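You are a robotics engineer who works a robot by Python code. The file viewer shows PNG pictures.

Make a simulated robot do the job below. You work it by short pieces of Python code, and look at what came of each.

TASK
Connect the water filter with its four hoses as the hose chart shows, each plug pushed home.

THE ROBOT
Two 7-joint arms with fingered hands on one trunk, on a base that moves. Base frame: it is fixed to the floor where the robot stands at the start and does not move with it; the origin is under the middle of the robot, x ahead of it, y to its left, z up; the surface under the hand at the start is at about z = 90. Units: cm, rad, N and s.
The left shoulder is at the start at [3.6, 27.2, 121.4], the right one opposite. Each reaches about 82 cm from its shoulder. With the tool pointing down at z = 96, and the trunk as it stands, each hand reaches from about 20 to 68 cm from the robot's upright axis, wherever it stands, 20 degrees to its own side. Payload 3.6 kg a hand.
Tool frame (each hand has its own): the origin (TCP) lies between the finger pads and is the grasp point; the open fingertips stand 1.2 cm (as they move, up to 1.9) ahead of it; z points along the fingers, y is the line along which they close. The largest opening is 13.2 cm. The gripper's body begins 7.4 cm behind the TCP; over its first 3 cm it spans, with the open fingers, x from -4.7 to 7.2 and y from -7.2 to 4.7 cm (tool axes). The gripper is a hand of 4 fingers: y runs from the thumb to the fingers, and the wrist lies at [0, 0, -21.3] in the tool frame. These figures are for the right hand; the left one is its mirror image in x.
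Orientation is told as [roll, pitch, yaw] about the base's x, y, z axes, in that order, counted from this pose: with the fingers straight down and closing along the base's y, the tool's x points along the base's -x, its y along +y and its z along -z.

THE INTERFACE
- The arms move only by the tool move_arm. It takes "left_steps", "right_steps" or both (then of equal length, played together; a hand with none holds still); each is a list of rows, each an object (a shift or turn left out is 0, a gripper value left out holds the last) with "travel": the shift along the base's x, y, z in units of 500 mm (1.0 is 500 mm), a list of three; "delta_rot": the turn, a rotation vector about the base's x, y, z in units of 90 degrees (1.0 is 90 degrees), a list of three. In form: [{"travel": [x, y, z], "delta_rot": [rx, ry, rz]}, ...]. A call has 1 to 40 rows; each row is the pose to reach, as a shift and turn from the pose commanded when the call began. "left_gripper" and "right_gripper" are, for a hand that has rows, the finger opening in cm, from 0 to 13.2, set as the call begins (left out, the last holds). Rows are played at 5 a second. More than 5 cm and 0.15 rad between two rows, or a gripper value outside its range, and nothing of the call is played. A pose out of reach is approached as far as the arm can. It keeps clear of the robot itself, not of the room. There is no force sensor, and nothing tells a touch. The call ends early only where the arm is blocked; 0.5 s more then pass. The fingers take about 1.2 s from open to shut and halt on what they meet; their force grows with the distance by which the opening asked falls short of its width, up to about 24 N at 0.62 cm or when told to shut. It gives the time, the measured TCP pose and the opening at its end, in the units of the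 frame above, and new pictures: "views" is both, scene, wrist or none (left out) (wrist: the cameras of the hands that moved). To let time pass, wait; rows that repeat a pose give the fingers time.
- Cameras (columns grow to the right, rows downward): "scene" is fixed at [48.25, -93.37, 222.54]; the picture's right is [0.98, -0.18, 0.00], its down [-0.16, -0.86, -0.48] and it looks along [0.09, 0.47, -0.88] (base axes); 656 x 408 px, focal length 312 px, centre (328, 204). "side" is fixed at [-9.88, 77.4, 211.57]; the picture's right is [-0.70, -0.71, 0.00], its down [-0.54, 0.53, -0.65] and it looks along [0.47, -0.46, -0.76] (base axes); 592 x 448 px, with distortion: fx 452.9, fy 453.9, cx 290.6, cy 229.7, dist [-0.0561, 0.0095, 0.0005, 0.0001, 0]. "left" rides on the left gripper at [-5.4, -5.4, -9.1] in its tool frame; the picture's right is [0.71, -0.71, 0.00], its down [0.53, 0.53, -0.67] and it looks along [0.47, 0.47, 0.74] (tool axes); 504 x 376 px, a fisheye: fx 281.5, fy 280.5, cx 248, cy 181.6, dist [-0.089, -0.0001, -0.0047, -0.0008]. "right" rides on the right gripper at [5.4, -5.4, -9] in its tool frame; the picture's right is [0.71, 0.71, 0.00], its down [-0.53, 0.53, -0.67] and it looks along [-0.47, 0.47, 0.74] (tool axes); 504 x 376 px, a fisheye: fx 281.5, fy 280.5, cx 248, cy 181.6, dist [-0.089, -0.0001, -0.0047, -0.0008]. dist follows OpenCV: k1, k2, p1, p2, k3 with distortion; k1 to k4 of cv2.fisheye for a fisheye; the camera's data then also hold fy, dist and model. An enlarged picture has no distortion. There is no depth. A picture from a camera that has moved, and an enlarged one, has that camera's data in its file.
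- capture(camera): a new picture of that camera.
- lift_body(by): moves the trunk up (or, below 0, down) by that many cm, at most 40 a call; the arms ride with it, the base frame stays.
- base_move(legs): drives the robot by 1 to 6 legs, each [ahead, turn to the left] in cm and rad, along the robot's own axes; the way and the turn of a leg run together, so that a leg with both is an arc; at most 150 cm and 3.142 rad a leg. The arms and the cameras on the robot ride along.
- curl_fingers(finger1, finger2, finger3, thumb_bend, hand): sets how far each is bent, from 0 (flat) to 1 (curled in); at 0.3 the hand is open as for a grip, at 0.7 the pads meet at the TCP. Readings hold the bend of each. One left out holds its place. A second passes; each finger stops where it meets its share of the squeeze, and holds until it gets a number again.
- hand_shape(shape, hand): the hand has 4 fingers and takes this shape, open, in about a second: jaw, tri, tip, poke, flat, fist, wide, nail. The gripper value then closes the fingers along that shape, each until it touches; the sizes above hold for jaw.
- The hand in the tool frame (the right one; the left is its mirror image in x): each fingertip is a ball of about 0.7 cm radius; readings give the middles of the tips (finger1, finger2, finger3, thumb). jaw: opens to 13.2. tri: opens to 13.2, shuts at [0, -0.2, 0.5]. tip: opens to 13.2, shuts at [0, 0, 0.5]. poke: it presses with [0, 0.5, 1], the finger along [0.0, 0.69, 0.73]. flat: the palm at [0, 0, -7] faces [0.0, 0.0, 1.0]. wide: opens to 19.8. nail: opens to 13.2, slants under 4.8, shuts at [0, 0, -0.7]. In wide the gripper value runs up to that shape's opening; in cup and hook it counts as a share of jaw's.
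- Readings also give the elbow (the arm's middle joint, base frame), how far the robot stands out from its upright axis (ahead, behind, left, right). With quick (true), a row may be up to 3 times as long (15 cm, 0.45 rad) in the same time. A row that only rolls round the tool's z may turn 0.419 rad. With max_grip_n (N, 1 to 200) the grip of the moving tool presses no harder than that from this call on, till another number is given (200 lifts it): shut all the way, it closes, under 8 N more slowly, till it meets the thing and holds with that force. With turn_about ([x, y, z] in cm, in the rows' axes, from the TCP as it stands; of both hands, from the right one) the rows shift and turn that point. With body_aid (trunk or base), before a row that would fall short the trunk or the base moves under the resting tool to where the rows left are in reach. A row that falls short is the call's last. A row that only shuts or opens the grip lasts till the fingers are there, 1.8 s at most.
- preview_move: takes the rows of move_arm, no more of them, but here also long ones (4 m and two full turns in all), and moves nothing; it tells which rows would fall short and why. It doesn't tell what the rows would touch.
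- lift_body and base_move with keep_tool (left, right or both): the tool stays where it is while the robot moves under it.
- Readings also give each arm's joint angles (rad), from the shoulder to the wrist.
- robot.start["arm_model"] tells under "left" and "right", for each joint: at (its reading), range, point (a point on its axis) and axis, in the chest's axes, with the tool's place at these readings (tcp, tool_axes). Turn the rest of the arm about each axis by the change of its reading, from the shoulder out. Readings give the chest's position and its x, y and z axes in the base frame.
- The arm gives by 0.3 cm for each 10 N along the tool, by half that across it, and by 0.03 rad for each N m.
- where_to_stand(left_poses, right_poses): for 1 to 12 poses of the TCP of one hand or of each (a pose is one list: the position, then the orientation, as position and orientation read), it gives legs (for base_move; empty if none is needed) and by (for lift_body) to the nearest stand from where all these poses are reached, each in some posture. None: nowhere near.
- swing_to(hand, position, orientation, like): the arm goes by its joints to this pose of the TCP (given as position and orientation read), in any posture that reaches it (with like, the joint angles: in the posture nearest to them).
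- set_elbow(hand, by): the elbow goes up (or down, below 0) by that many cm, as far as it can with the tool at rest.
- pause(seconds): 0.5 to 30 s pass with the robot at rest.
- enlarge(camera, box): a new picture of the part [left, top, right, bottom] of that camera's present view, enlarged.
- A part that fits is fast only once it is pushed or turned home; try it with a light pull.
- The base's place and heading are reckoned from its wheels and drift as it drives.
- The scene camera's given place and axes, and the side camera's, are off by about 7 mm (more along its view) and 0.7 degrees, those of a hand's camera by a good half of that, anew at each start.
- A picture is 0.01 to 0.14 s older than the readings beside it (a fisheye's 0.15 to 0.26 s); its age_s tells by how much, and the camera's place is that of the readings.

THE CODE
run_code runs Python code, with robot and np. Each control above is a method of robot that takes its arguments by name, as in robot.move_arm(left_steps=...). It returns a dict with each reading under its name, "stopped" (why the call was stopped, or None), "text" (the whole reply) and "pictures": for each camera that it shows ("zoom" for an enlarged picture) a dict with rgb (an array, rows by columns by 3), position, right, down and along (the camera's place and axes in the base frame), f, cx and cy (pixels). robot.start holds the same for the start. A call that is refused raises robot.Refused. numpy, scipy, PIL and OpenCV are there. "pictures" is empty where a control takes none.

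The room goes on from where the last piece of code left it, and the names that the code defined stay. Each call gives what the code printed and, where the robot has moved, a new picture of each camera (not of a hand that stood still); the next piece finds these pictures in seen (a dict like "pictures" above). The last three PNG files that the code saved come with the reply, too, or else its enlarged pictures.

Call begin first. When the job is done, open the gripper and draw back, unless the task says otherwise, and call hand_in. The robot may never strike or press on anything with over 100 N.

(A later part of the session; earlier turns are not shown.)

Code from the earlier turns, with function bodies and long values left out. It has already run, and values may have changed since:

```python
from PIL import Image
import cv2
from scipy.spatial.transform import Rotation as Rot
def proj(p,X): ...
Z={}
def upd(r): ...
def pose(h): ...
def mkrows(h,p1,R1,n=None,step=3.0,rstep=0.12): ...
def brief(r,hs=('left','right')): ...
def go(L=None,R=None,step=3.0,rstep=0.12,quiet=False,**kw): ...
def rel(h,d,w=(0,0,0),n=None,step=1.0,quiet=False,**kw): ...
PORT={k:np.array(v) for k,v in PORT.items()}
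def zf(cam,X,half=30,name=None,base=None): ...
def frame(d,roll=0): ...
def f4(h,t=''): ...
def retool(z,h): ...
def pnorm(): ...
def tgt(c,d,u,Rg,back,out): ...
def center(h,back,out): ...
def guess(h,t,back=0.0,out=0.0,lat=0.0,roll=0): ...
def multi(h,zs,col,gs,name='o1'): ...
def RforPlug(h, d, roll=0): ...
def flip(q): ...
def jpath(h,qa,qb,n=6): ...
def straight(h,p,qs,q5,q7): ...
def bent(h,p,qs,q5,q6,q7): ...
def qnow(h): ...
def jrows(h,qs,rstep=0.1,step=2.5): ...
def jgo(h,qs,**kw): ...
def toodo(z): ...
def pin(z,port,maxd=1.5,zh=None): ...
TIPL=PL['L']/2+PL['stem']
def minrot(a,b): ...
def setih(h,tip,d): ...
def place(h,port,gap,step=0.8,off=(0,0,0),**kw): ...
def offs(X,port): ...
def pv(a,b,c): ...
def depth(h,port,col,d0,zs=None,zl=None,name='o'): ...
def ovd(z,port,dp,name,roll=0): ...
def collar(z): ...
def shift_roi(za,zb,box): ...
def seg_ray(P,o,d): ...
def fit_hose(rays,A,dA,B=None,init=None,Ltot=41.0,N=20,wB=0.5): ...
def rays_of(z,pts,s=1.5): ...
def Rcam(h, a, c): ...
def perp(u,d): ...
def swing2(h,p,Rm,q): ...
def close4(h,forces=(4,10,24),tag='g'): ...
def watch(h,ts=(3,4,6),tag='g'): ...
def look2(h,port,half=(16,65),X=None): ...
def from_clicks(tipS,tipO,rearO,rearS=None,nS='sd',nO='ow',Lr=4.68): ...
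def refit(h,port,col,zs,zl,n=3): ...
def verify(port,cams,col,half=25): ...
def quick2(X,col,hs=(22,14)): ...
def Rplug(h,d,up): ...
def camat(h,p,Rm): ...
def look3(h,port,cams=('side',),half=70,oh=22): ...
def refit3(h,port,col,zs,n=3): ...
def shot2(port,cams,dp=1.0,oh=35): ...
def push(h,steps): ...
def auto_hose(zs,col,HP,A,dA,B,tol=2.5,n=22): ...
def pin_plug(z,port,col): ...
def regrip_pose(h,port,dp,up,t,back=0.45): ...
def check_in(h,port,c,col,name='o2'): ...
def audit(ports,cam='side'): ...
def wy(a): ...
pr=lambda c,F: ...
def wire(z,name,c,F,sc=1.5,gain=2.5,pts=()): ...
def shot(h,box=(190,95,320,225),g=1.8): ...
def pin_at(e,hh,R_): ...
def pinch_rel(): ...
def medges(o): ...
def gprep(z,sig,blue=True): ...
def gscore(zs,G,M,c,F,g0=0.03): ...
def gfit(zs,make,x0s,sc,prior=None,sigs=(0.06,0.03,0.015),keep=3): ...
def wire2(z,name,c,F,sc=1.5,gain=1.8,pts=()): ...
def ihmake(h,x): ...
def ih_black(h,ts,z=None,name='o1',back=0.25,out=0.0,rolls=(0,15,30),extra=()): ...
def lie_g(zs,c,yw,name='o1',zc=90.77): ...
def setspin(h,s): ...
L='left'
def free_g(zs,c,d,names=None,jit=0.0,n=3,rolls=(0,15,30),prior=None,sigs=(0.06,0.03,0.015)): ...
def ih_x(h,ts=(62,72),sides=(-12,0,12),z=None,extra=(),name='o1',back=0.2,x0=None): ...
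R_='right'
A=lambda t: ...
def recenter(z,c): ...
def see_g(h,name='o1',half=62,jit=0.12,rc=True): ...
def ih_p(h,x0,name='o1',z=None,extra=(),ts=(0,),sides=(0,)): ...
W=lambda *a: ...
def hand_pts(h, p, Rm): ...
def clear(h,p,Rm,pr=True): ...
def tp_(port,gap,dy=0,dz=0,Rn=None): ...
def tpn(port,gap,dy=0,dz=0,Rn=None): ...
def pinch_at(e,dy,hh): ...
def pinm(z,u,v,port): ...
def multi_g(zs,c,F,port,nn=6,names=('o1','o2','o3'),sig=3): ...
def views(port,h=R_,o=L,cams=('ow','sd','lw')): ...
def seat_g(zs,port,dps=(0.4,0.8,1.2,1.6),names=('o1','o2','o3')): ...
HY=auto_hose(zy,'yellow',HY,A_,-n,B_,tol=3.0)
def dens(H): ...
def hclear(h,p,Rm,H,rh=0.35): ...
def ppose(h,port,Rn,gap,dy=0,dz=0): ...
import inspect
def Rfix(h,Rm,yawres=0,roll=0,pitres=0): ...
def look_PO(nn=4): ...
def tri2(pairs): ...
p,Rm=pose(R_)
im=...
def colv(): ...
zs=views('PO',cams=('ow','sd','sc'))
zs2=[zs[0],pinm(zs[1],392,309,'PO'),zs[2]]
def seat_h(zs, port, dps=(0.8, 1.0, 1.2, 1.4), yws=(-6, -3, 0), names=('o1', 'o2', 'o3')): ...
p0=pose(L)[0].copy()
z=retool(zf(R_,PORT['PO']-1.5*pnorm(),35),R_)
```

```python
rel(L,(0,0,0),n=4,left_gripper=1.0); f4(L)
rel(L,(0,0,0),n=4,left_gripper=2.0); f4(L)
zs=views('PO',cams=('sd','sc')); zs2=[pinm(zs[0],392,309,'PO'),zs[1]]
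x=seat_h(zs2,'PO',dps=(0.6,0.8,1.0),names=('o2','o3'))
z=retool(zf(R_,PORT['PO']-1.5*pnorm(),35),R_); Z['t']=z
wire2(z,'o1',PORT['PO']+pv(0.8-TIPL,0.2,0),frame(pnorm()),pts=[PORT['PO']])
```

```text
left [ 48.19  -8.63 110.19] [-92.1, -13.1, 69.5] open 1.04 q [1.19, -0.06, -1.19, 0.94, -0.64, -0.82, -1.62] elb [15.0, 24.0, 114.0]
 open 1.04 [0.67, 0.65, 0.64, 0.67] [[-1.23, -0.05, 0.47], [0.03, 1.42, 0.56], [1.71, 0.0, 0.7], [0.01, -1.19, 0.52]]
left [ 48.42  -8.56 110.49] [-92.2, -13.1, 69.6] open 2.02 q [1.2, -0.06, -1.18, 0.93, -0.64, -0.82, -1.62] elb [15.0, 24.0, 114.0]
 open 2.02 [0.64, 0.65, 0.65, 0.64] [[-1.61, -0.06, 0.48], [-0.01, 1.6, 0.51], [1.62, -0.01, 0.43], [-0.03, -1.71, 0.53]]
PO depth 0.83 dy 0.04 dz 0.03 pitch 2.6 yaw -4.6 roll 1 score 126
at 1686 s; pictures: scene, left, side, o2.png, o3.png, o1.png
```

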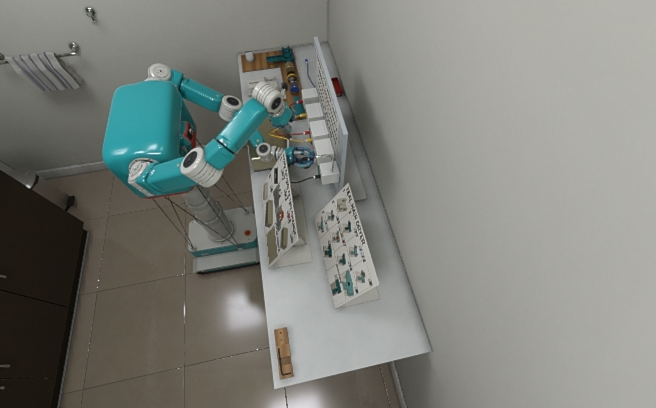

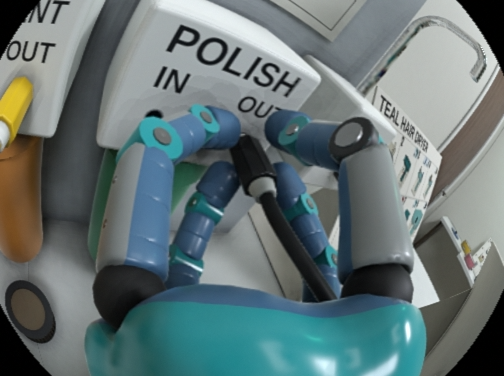

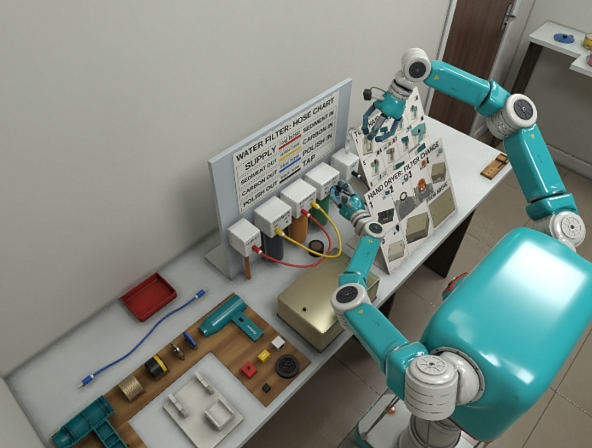

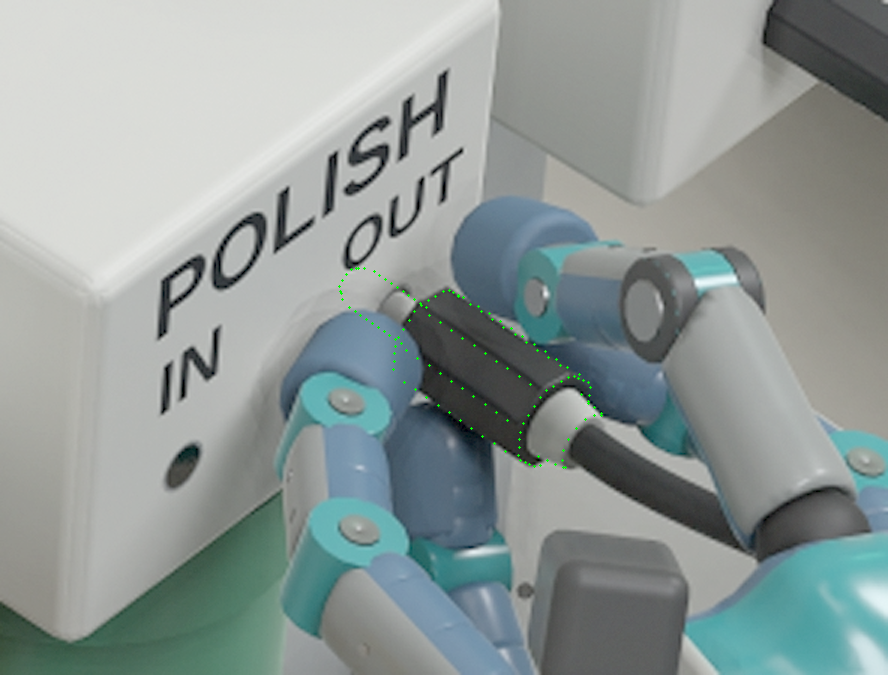

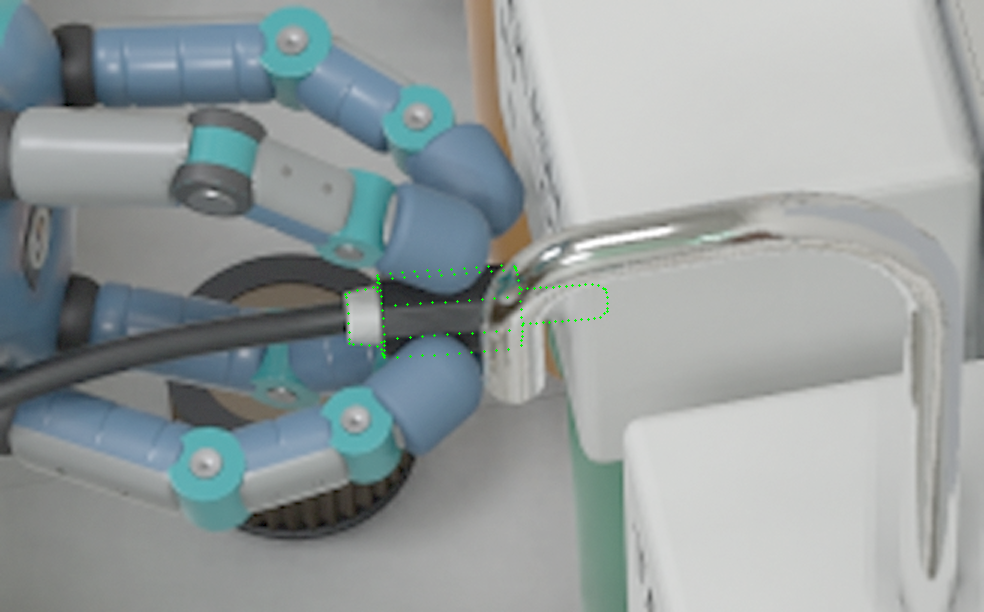

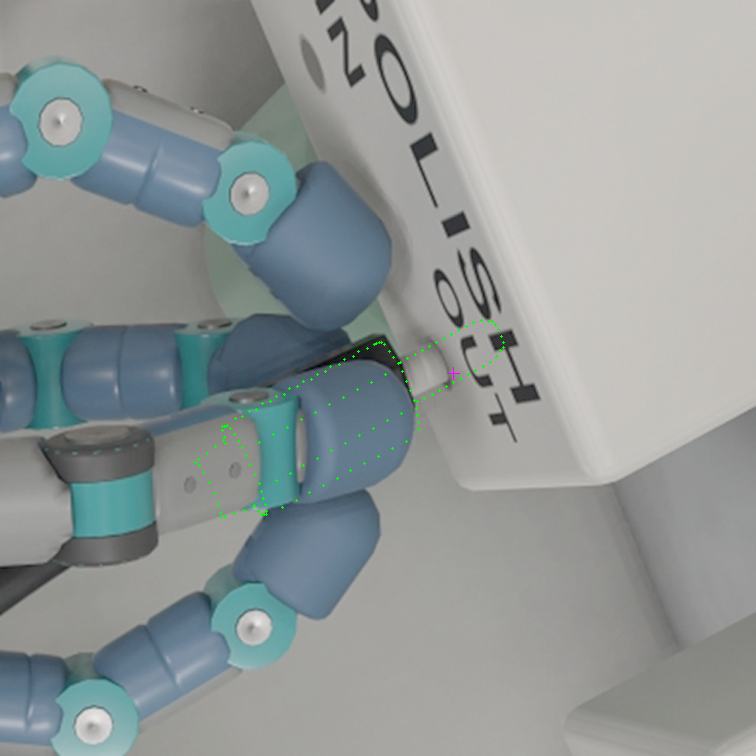

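```python
p,Rm=pose(L)
print('pinch centre offs',offs(p+Rm@np.array([0,0,0.45]),'PO').round(2),' plug centre',0.83-TIPL, 'y axis',[round(float(Rm[:,1]@pv(*e)),2) for e in np.eye(3)],'x axis',[round(float(Rm[:,0]@pv(*e)),2) for e in np.eye(3)],'z',[round(float(Rm[:,2]@pv(*e)),2) for e in np.eye(3)])
for yw in (0,-2,-4):
    Rn=Rot.from_euler('z',yw,degrees=True).as_matrix()@Rm
    pp=PORT['PO']+pv(0.83-TIPL-0.45,0.05,0.0)-Rn@np.array([0,0,0.45])
    print(yw,(pp-p).round(2)); clear(L,pp,Rn); print(round(hclear(L,pp,Rn,HY),2))
clear(L,p,Rm)
```

```text
pinch centre offs [-1.84  0.51  0.52]  plug centre -2.08 y axis [0.12, 0.2, -0.97] x axis [-0.35, -0.91, -0.23] z [0.93, -0.37, 0.04]
0 [-0.68 -0.47 -0.52]
left [ 55.9  -8.8 110. ] {'sign': np.float64(-0.0), 'heads': np.float64(1.11), 'panel': np.float64(8.31), 'spout': 9}
4.66
-2 [-0.68 -0.46 -0.52]
left [ 55.9  -8.8 110. ] {'sign': np.float64(0.5), 'heads': np.float64(1.06), 'panel': np.float64(8.26), 'spout': 9}
3.98
-4 [-0.67 -0.44 -0.52]
left [ 55.9  -8.8 110. ] {'sign': np.float64(0.99), 'heads': np.float64(1.01), 'panel': np.float64(8.21), 'spout': 9}
3.28
left [ 56.6  -8.3 110.5] {'sign': np.float64(0.57), 'heads': np.float64(0.42), 'panel': np.float64(7.62), 'spout': 9}
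at 1686 s; pictures: none, as the robot has not moved
```

```python
Rn=Rot.from_euler('z',-3,degrees=True).as_matrix()@Rm
pp=PORT['PO']+pv(0.83-TIPL-0.45,0.08,0.02)-Rn@np.array([0,0,0.45])
go(L=(pp,Rn),step=0.15,left_gripper=2.4); f4(L)
p,Rm=pose(L); print(offs(p+Rm@np.array([0,0,0.45]),'PO').round(2))
zs=views('PO',cams=('sd','sc')); zs2=[pinm(zs[0],392,309,'PO'),zs[1]]
x=seat_h(zs2,'PO',dps=(0.6,0.8,1.0),names=('o2','o3'))
z=retool(zf(R_,PORT['PO']-1.5*pnorm(),35),R_); Z['t']=z
wire2(z,'o1',PORT['PO']+pv(0.8-TIPL,0.2,0),frame(pnorm()),pts=[PORT['PO']])
```

```text
left [ 47.62  -9.04 109.9 ] [-92.4, -13.1, 66.8] open 2.35 q [1.18, -0.04, -1.2, 0.96, -0.66, -0.78, -1.6] elb [15.0, 25.0, 114.0]
 open 2.35 [0.63, 0.63, 0.63, 0.63] [[-1.88, 0.02, 0.53], [-0.04, 1.83, 0.5], [1.77, -0.06, 0.5], [-0.05, -1.91, 0.66]]
[-2.66  0.02 -0.07]
PO depth 0.83 dy 0.05 dz 0.03 pitch -0.9 yaw -1.5 roll 5 score 122
at 1687 s; pictures: scene, left, side, o2.png, o3.png, o1.png
```

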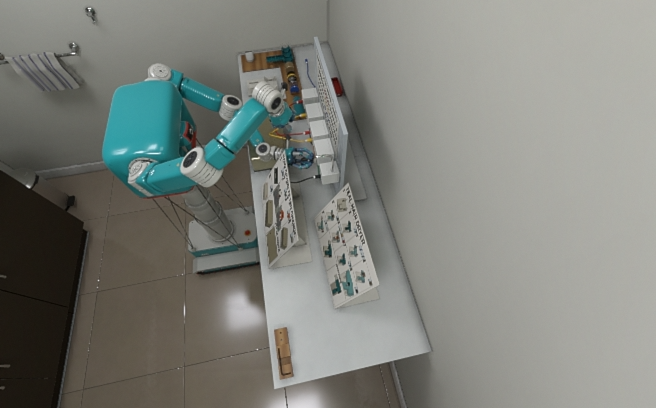

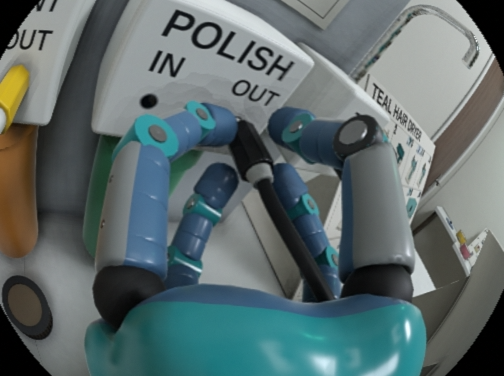

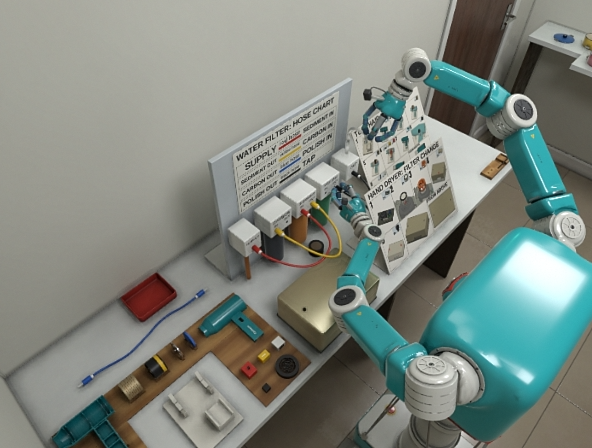

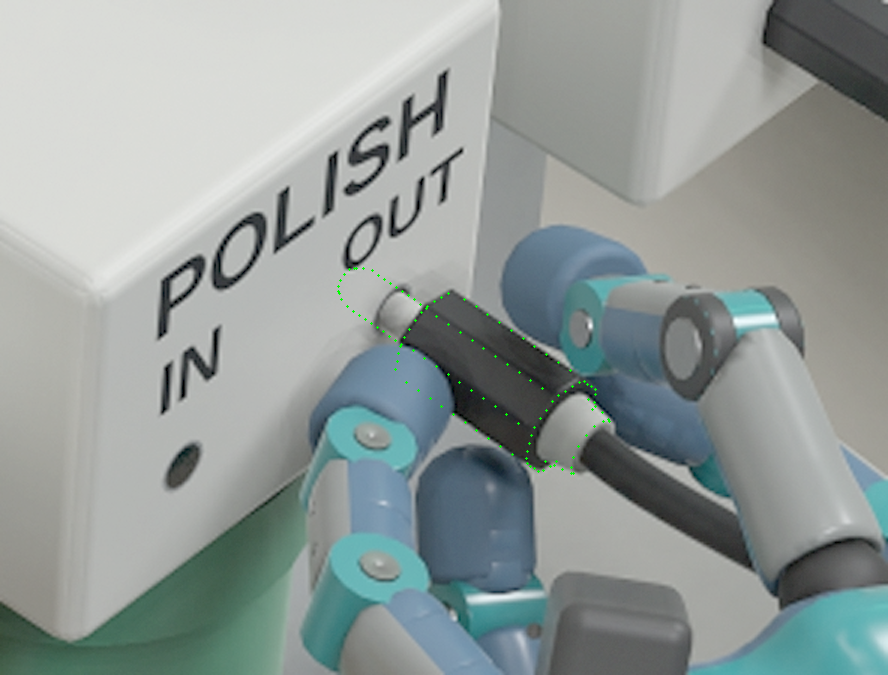

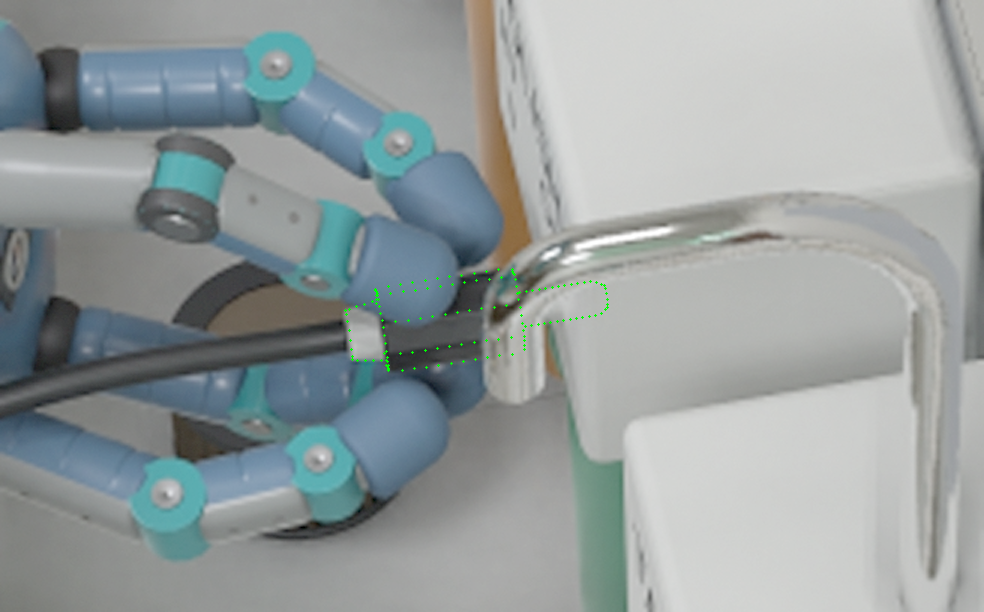

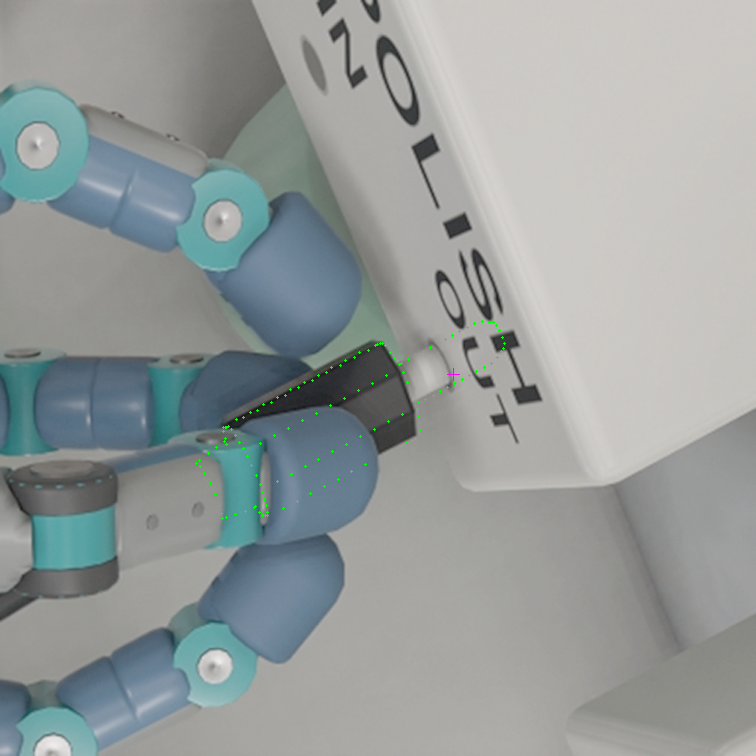

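```python
r=upd(robot.curl_fingers(finger1=0.63,finger3=0.62,finger2=0.8,thumb_bend=0.8,hand=L)); brief(r,[L]); f4(L)
def lookPO(dps=(0.8,1.0,1.2,1.4,1.6)):
    zs=views('PO',cams=('sd','sc')); zs2=[pinm(zs[0],392,309,'PO'),zs[1]]
    x=seat_h(zs2,'PO',dps=dps,yws=(-3,0),names=('o2','o3'))
    z=retool(zf(R_,PORT['PO']-1.5*pnorm(),35),R_); Z['t']=z
    wire2(z,'o1',PORT['PO']+pv(x[0]-TIPL,0.1,0),frame(pnorm()),pts=[PORT['PO']]); return x
x=lookPO((0.8,))
```

```text
left [ 47.66  -8.97 110.11] [-92.6, -13.1, 66.9] open 0.49 q [1.18, -0.04, -1.2, 0.96, -0.66, -0.78, -1.6] elb [15.0, 25.0, 114.0]
 open 0.49 [0.63, 0.64, 0.62, 0.69] [[-1.88, 0.02, 0.53], [-0.05, 1.55, 0.51], [2.06, -0.03, 0.55], [0.03, -0.69, 0.45]]
PO depth 0.79 dy 0.10 dz 0.01 pitch -4.9 yaw 1.2 roll 3 score 91
at 1688 s; pictures: scene, left, side, o2.png, o3.png, o1.png
```

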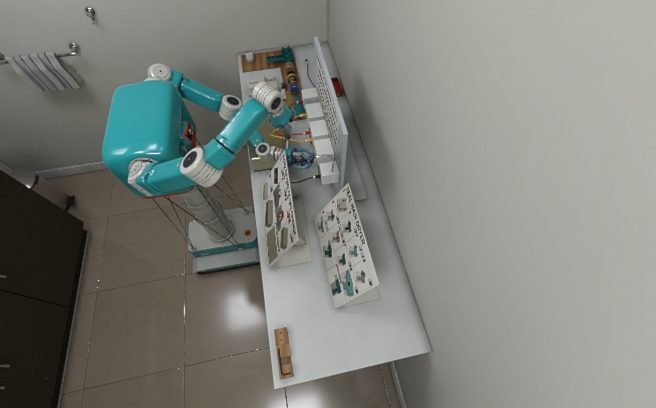

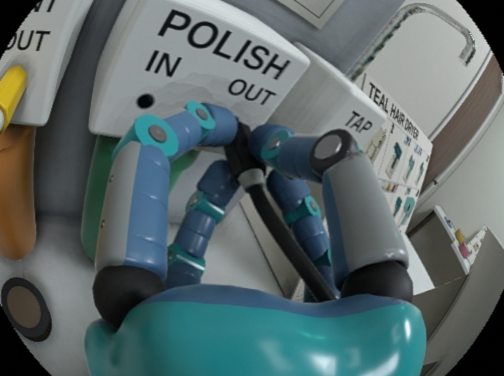

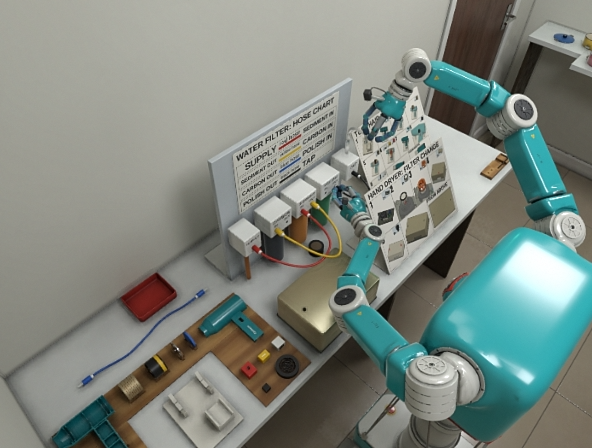

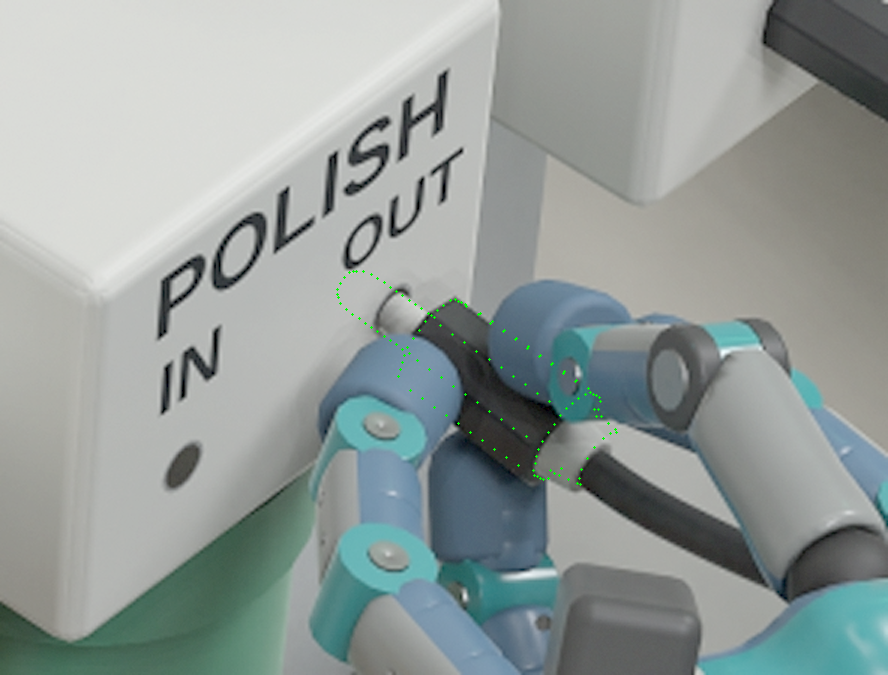

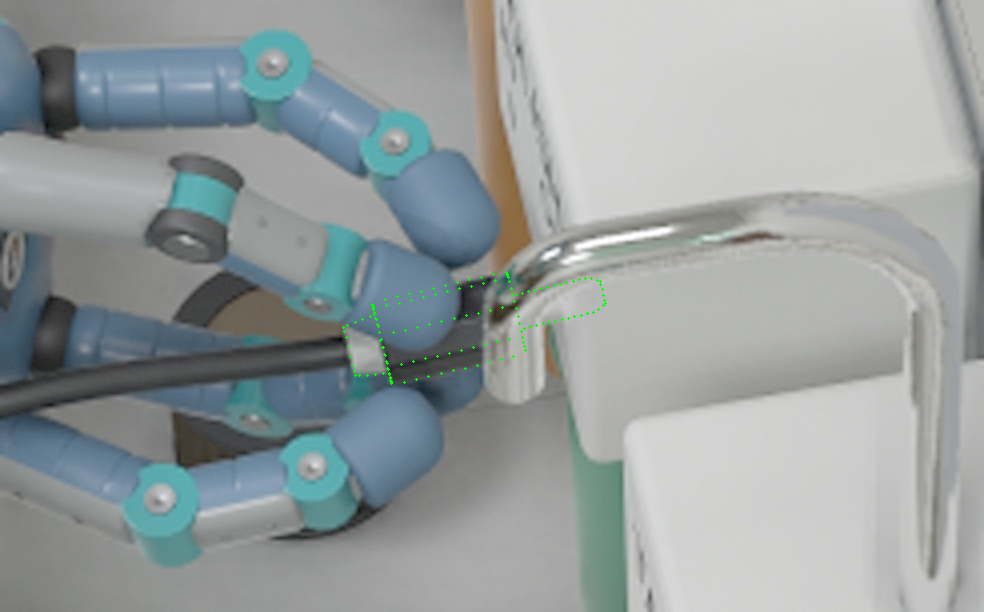

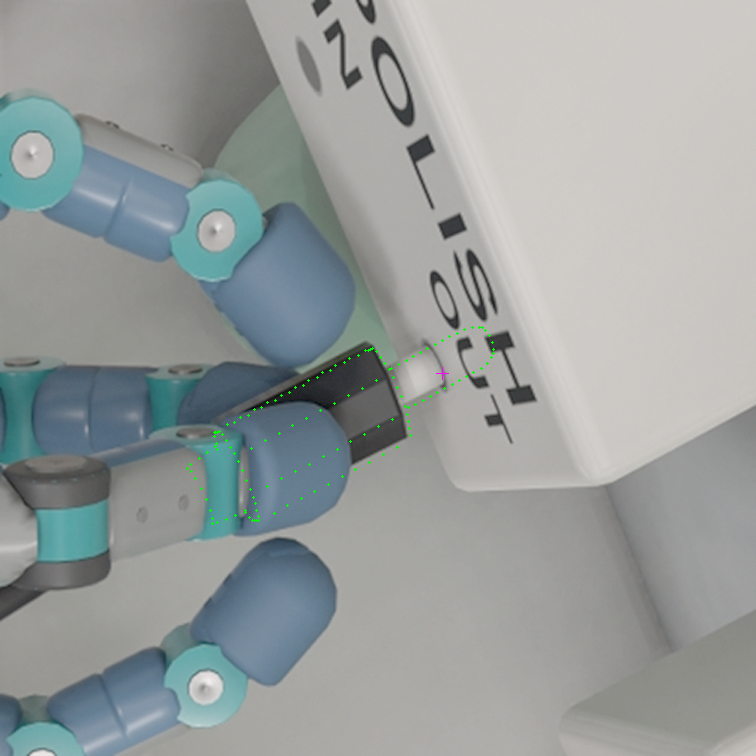

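```python
rel(L,pv(0,0.08,0.45),step=0.1); f4(L); x=lookPO((0.8,))
```

```text
left [ 47.66  -8.98 110.29] [-92.3, -13.1, 66.5] open 0.43 q [1.18, -0.03, -1.2, 0.98, -0.64, -0.79, -1.61] elb [15.0, 25.0, 114.0]
 open 0.43 [0.63, 0.63, 0.62, 0.68] [[-1.88, 0.02, 0.53], [-0.01, 1.85, 0.47], [2.06, -0.03, 0.55], [0.02, -0.57, 0.37]]
PO depth 0.80 dy 0.09 dz 0.04 pitch -5.5 yaw -1.4 roll 5 score 91
at 1690 s; pictures: scene, side, o2.png, o3.png, o1.png
```

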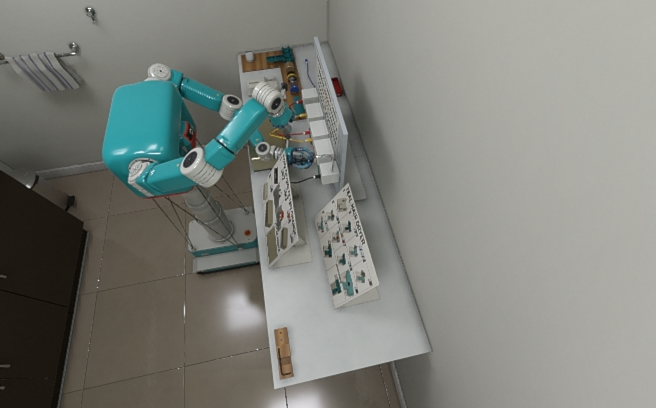

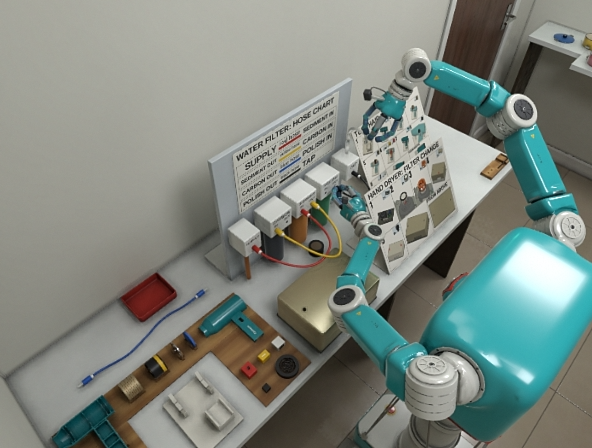

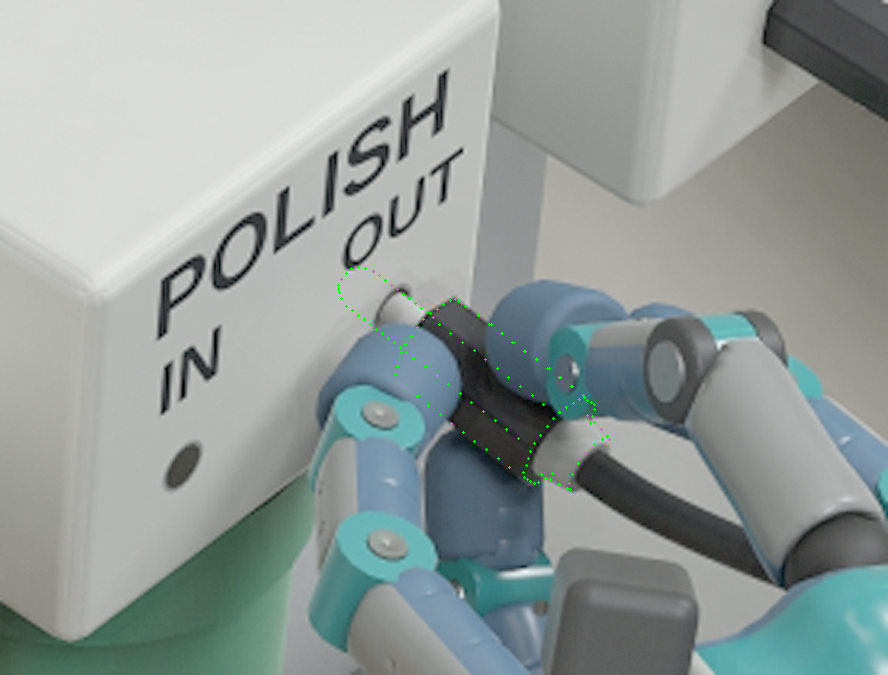

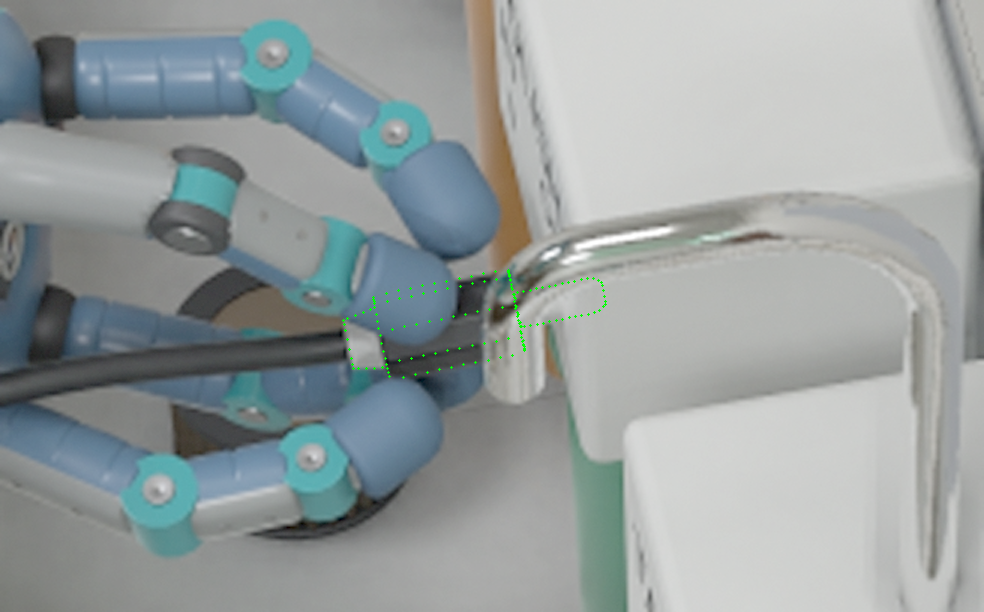

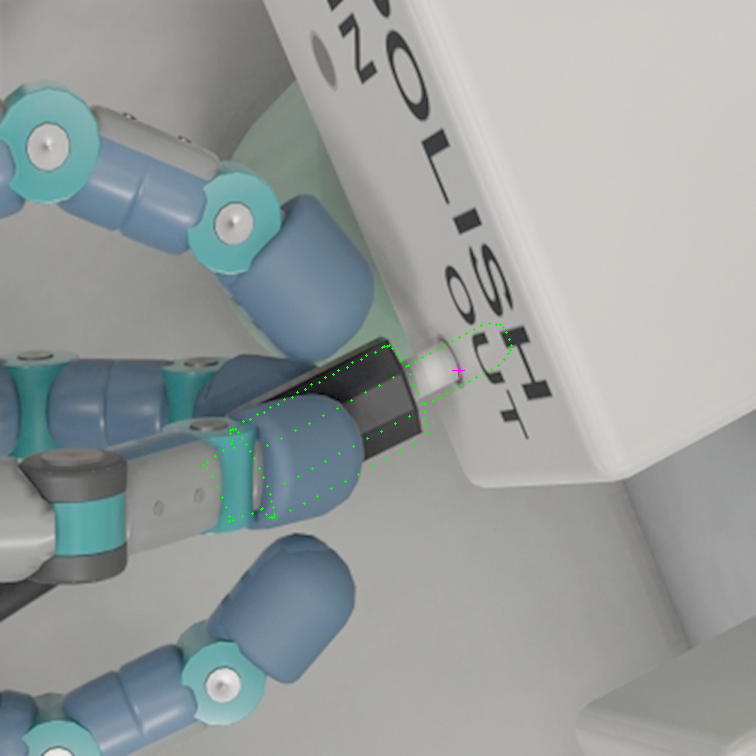

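```python
r=upd(robot.curl_fingers(thumb_bend=0.655,hand=L)); f4(L)
rel(L,pv(0,-0.05,-0.4),step=0.1); f4(L)
r=upd(robot.curl_fingers(finger2=0.8,hand=L)); f4(L)
p,Rm=pose(L); print(offs(p+Rm@np.array([0,0,0.45]),'PO').round(2))
x=lookPO((0.8,))
```

```text
open 0.65 [0.63, 0.63, 0.62, 0.66] [[-1.88, 0.02, 0.53], [-0.01, 1.85, 0.47], [2.06, -0.03, 0.55], [0.05, -1.09, 0.44]]
left [ 47.67  -8.93 110.04] [-92.5, -13.2, 66.7] open 0.68 q [1.18, -0.03, -1.2, 0.97, -0.66, -0.78, -1.6] elb [15.0, 25.0, 114.0]
 open 0.68 [0.63, 0.64, 0.62, 0.66] [[-1.88, 0.02, 0.53], [0.0, 1.75, 0.46], [2.06, -0.03, 0.55], [0.0, -1.12, 0.26]]
 open 0.65 [0.63, 0.67, 0.62, 0.65] [[-1.88, 0.02, 0.53], [0.05, 1.26, 0.4], [2.06, -0.03, 0.55], [0.0, -1.12, 0.26]]
[-2.57  0.15  0.04]
PO depth 0.78 dy 0.08 dz 0.03 pitch -1.8 yaw -2.7 roll 3 score 99
at 1694 s; pictures: scene, left, side, o2.png, o3.png, o1.png
```

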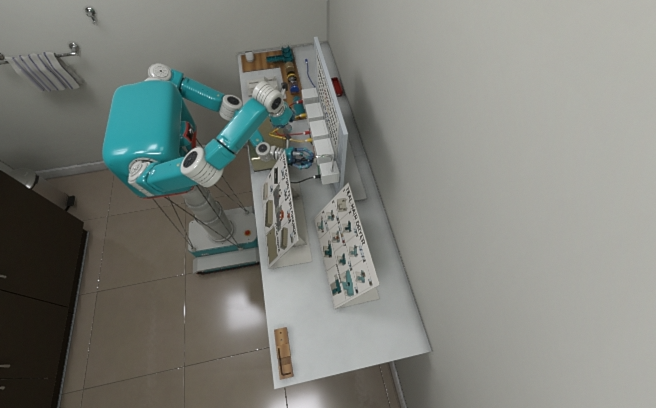

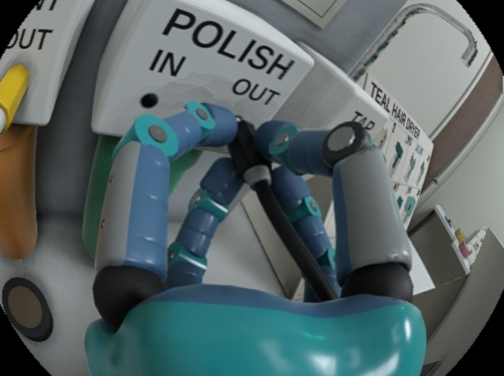

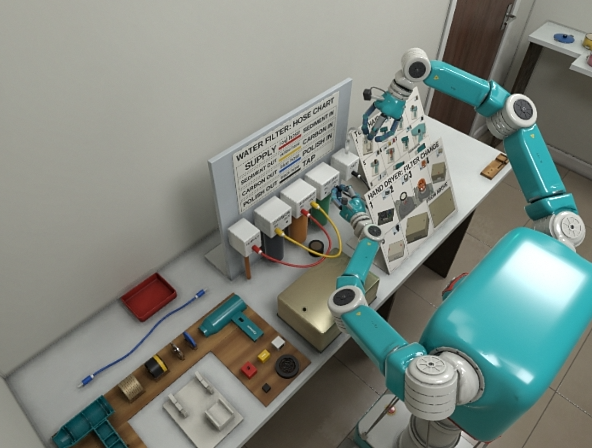

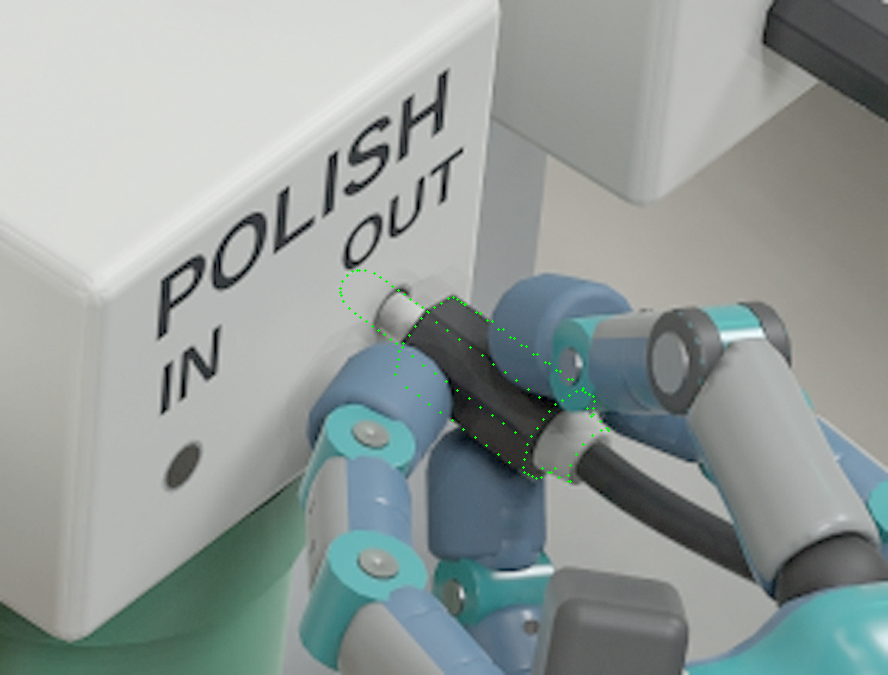

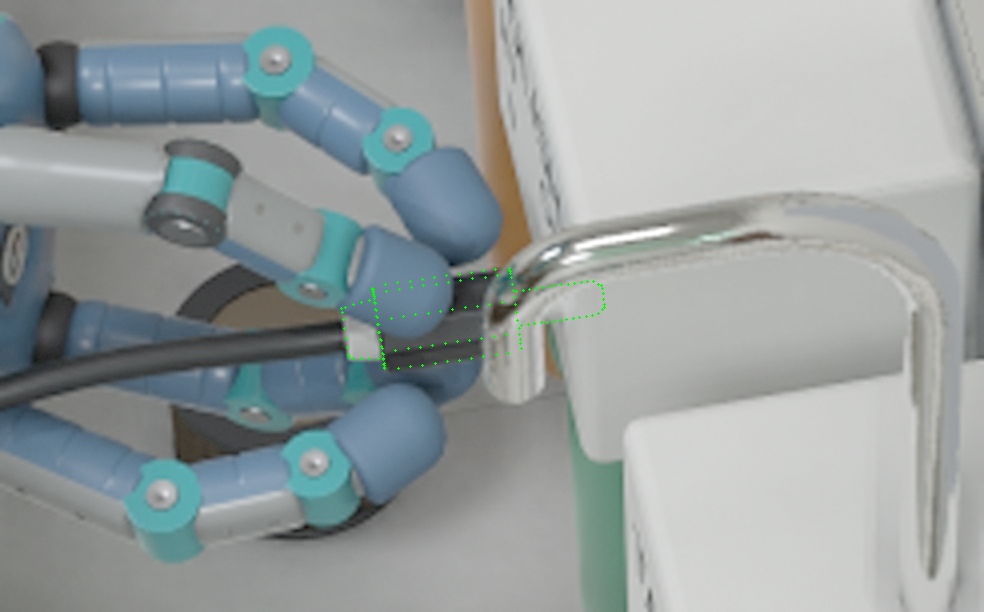

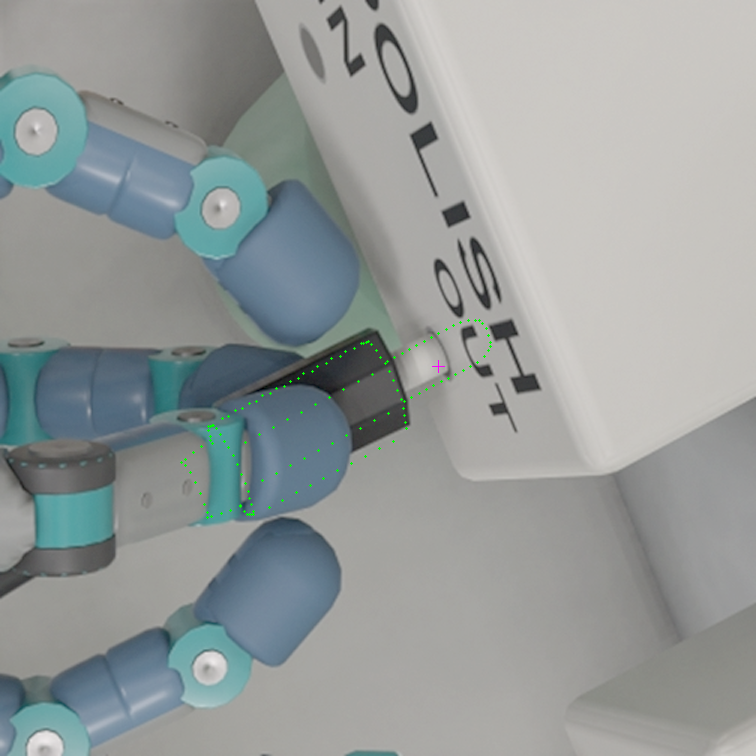

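```python
rel(L,pv(0,-0.05,0.15),step=0.1,quiet=True)
push(L,[0.4,0.3,0.3]); x=lookPO()
```

```text
cmd 0.40 moved 0.10 [ 0.1  -0.18 -0.07]
cmd 0.70 moved 0.28 [ 0.28 -0.15 -0.13]
cmd 1.00 moved 0.56 [ 0.56 -0.09 -0.06]
 open 0.81 [0.63, 0.7, 0.62, 0.69] [[-1.88, 0.02, 0.53], [0.02, 0.95, 0.18], [2.06, -0.03, 0.55], [0.03, -1.34, 0.79]]
PO depth 1.00 dy -0.01 dz 0.14 pitch -1.5 yaw -3.3 roll 7 score 89
at 1698 s; pictures: scene, left, side, o2.png, o3.png, o1.png
```

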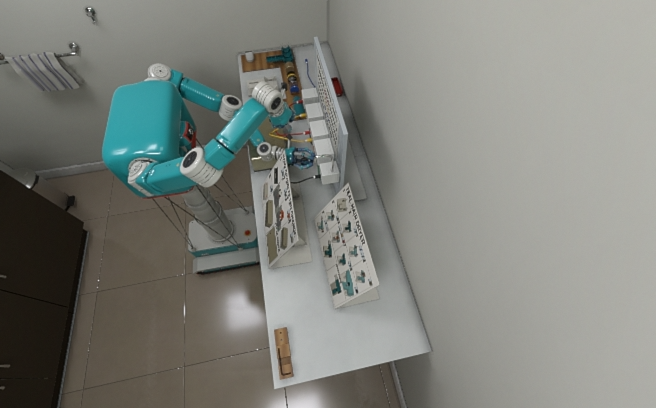

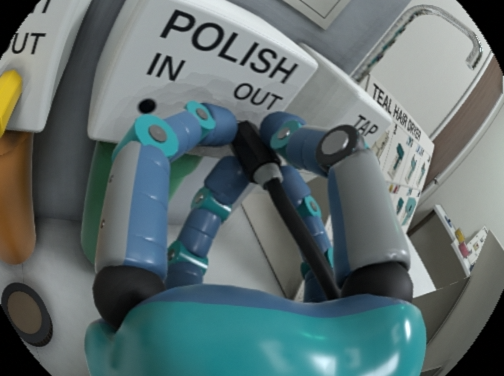

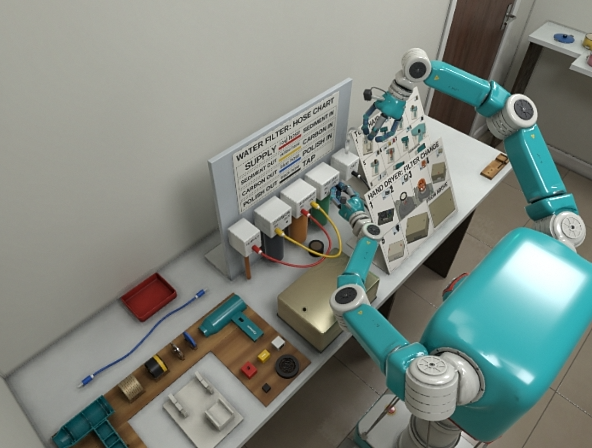

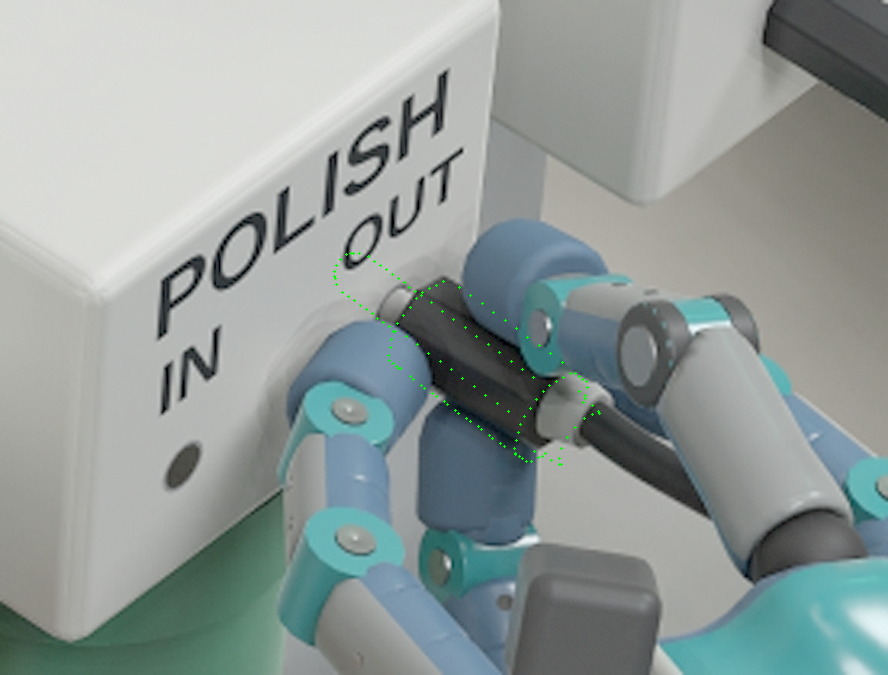

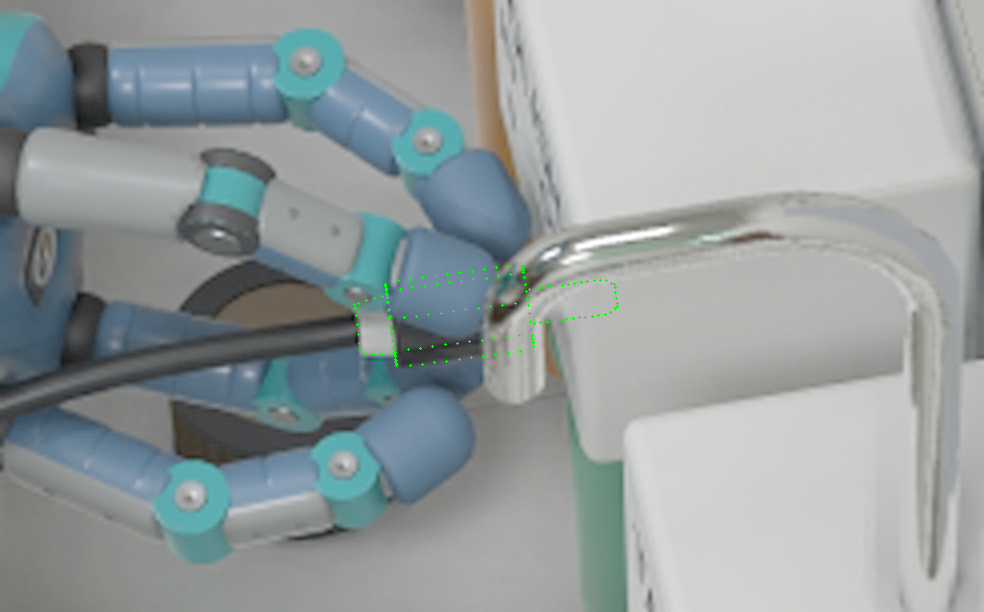

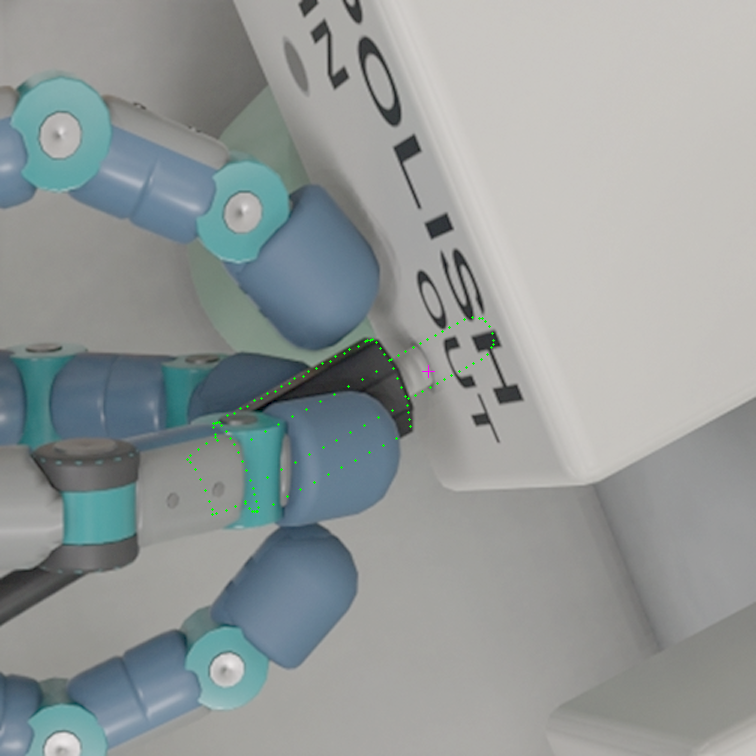

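```python
rel(L,pv(-0.4,0,0),step=0.1,quiet=True)
rel(L,(0,0,0),n=4,left_gripper=2.4); p,Rm=pose(L)
pp=PORT['PO']+pv(1.0-TIPL-0.6,0.03,0.0)-Rm@np.array([0,0,0.45]); go(L=(pp,Rm),step=0.15); p,Rm=pose(L); print(offs(p+Rm@np.array([0,0,0.45]),'PO').round(2)); clear(L,p,Rm)
zs=views('PO',cams=('sd','sc')); x=seat_h([pinm(zs[0],392,309,'PO'),zs[1]],'PO',dps=(0.9,1.1),yws=(0,),names=('o8','o9'))
rel(L,(0,0,0),n=5,left_gripper=0.3,max_grip_n=24); f4(L)
r=upd(robot.curl_fingers(finger1=0.63,finger3=0.62,hand=L)); f4(L)
p,Rm=pose(L); print(offs(p+Rm@np.array([0,0,0.45]),'PO').round(2))
x=lookPO((1.0,))
```

```text
left [ 48.1   -8.98 110.19] [-92.3, -13.1, 66.7] open 2.4 q [1.19, -0.04, -1.19, 0.94, -0.66, -0.77, -1.59] elb [15.0, 25.0, 114.0]
left [ 47.87  -8.95 109.92] [-92.3, -13.0, 66.7] open 2.3 q [1.18, -0.04, -1.2, 0.95, -0.66, -0.78, -1.59] elb [15.0, 25.0, 114.0]
[-2.41  0.11 -0.05]
left [ 56.   -8.7 109.9] {'sign': np.float64(0.83), 'heads': np.float64(0.77), 'panel': np.float64(7.97), 'spout': 9}
PO depth 1.00 dy 0.01 dz 0.09 pitch 0.0 yaw -0.8 roll 3 score 111
left [ 48.04  -8.95 110.02] [-92.4, -12.9, 67.0] open 0.96 q [1.18, -0.04, -1.2, 0.95, -0.66, -0.78, -1.6] elb [15.0, 25.0, 114.0]
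 open 0.96 [0.66, 0.68, 0.68, 0.67] [[-1.28, 0.0, 0.56], [0.0, 1.12, 0.54], [1.11, -0.01, 0.52], [0.04, -1.12, 0.6]]
 open 0.72 [0.62, 0.66, 0.62, 0.68] [[-1.98, 0.03, 0.47], [-0.01, 1.3, 0.68], [2.07, -0.02, 0.38], [0.02, -0.9, 0.45]]
[-2.32 -0.01 -0.04]
PO depth 0.94 dy 0.07 dz 0.03 pitch -3.0 yaw -0.4 roll 7 score 92
at 1704 s; pictures: scene, left, side, o2.png, o3.png, o1.png
```

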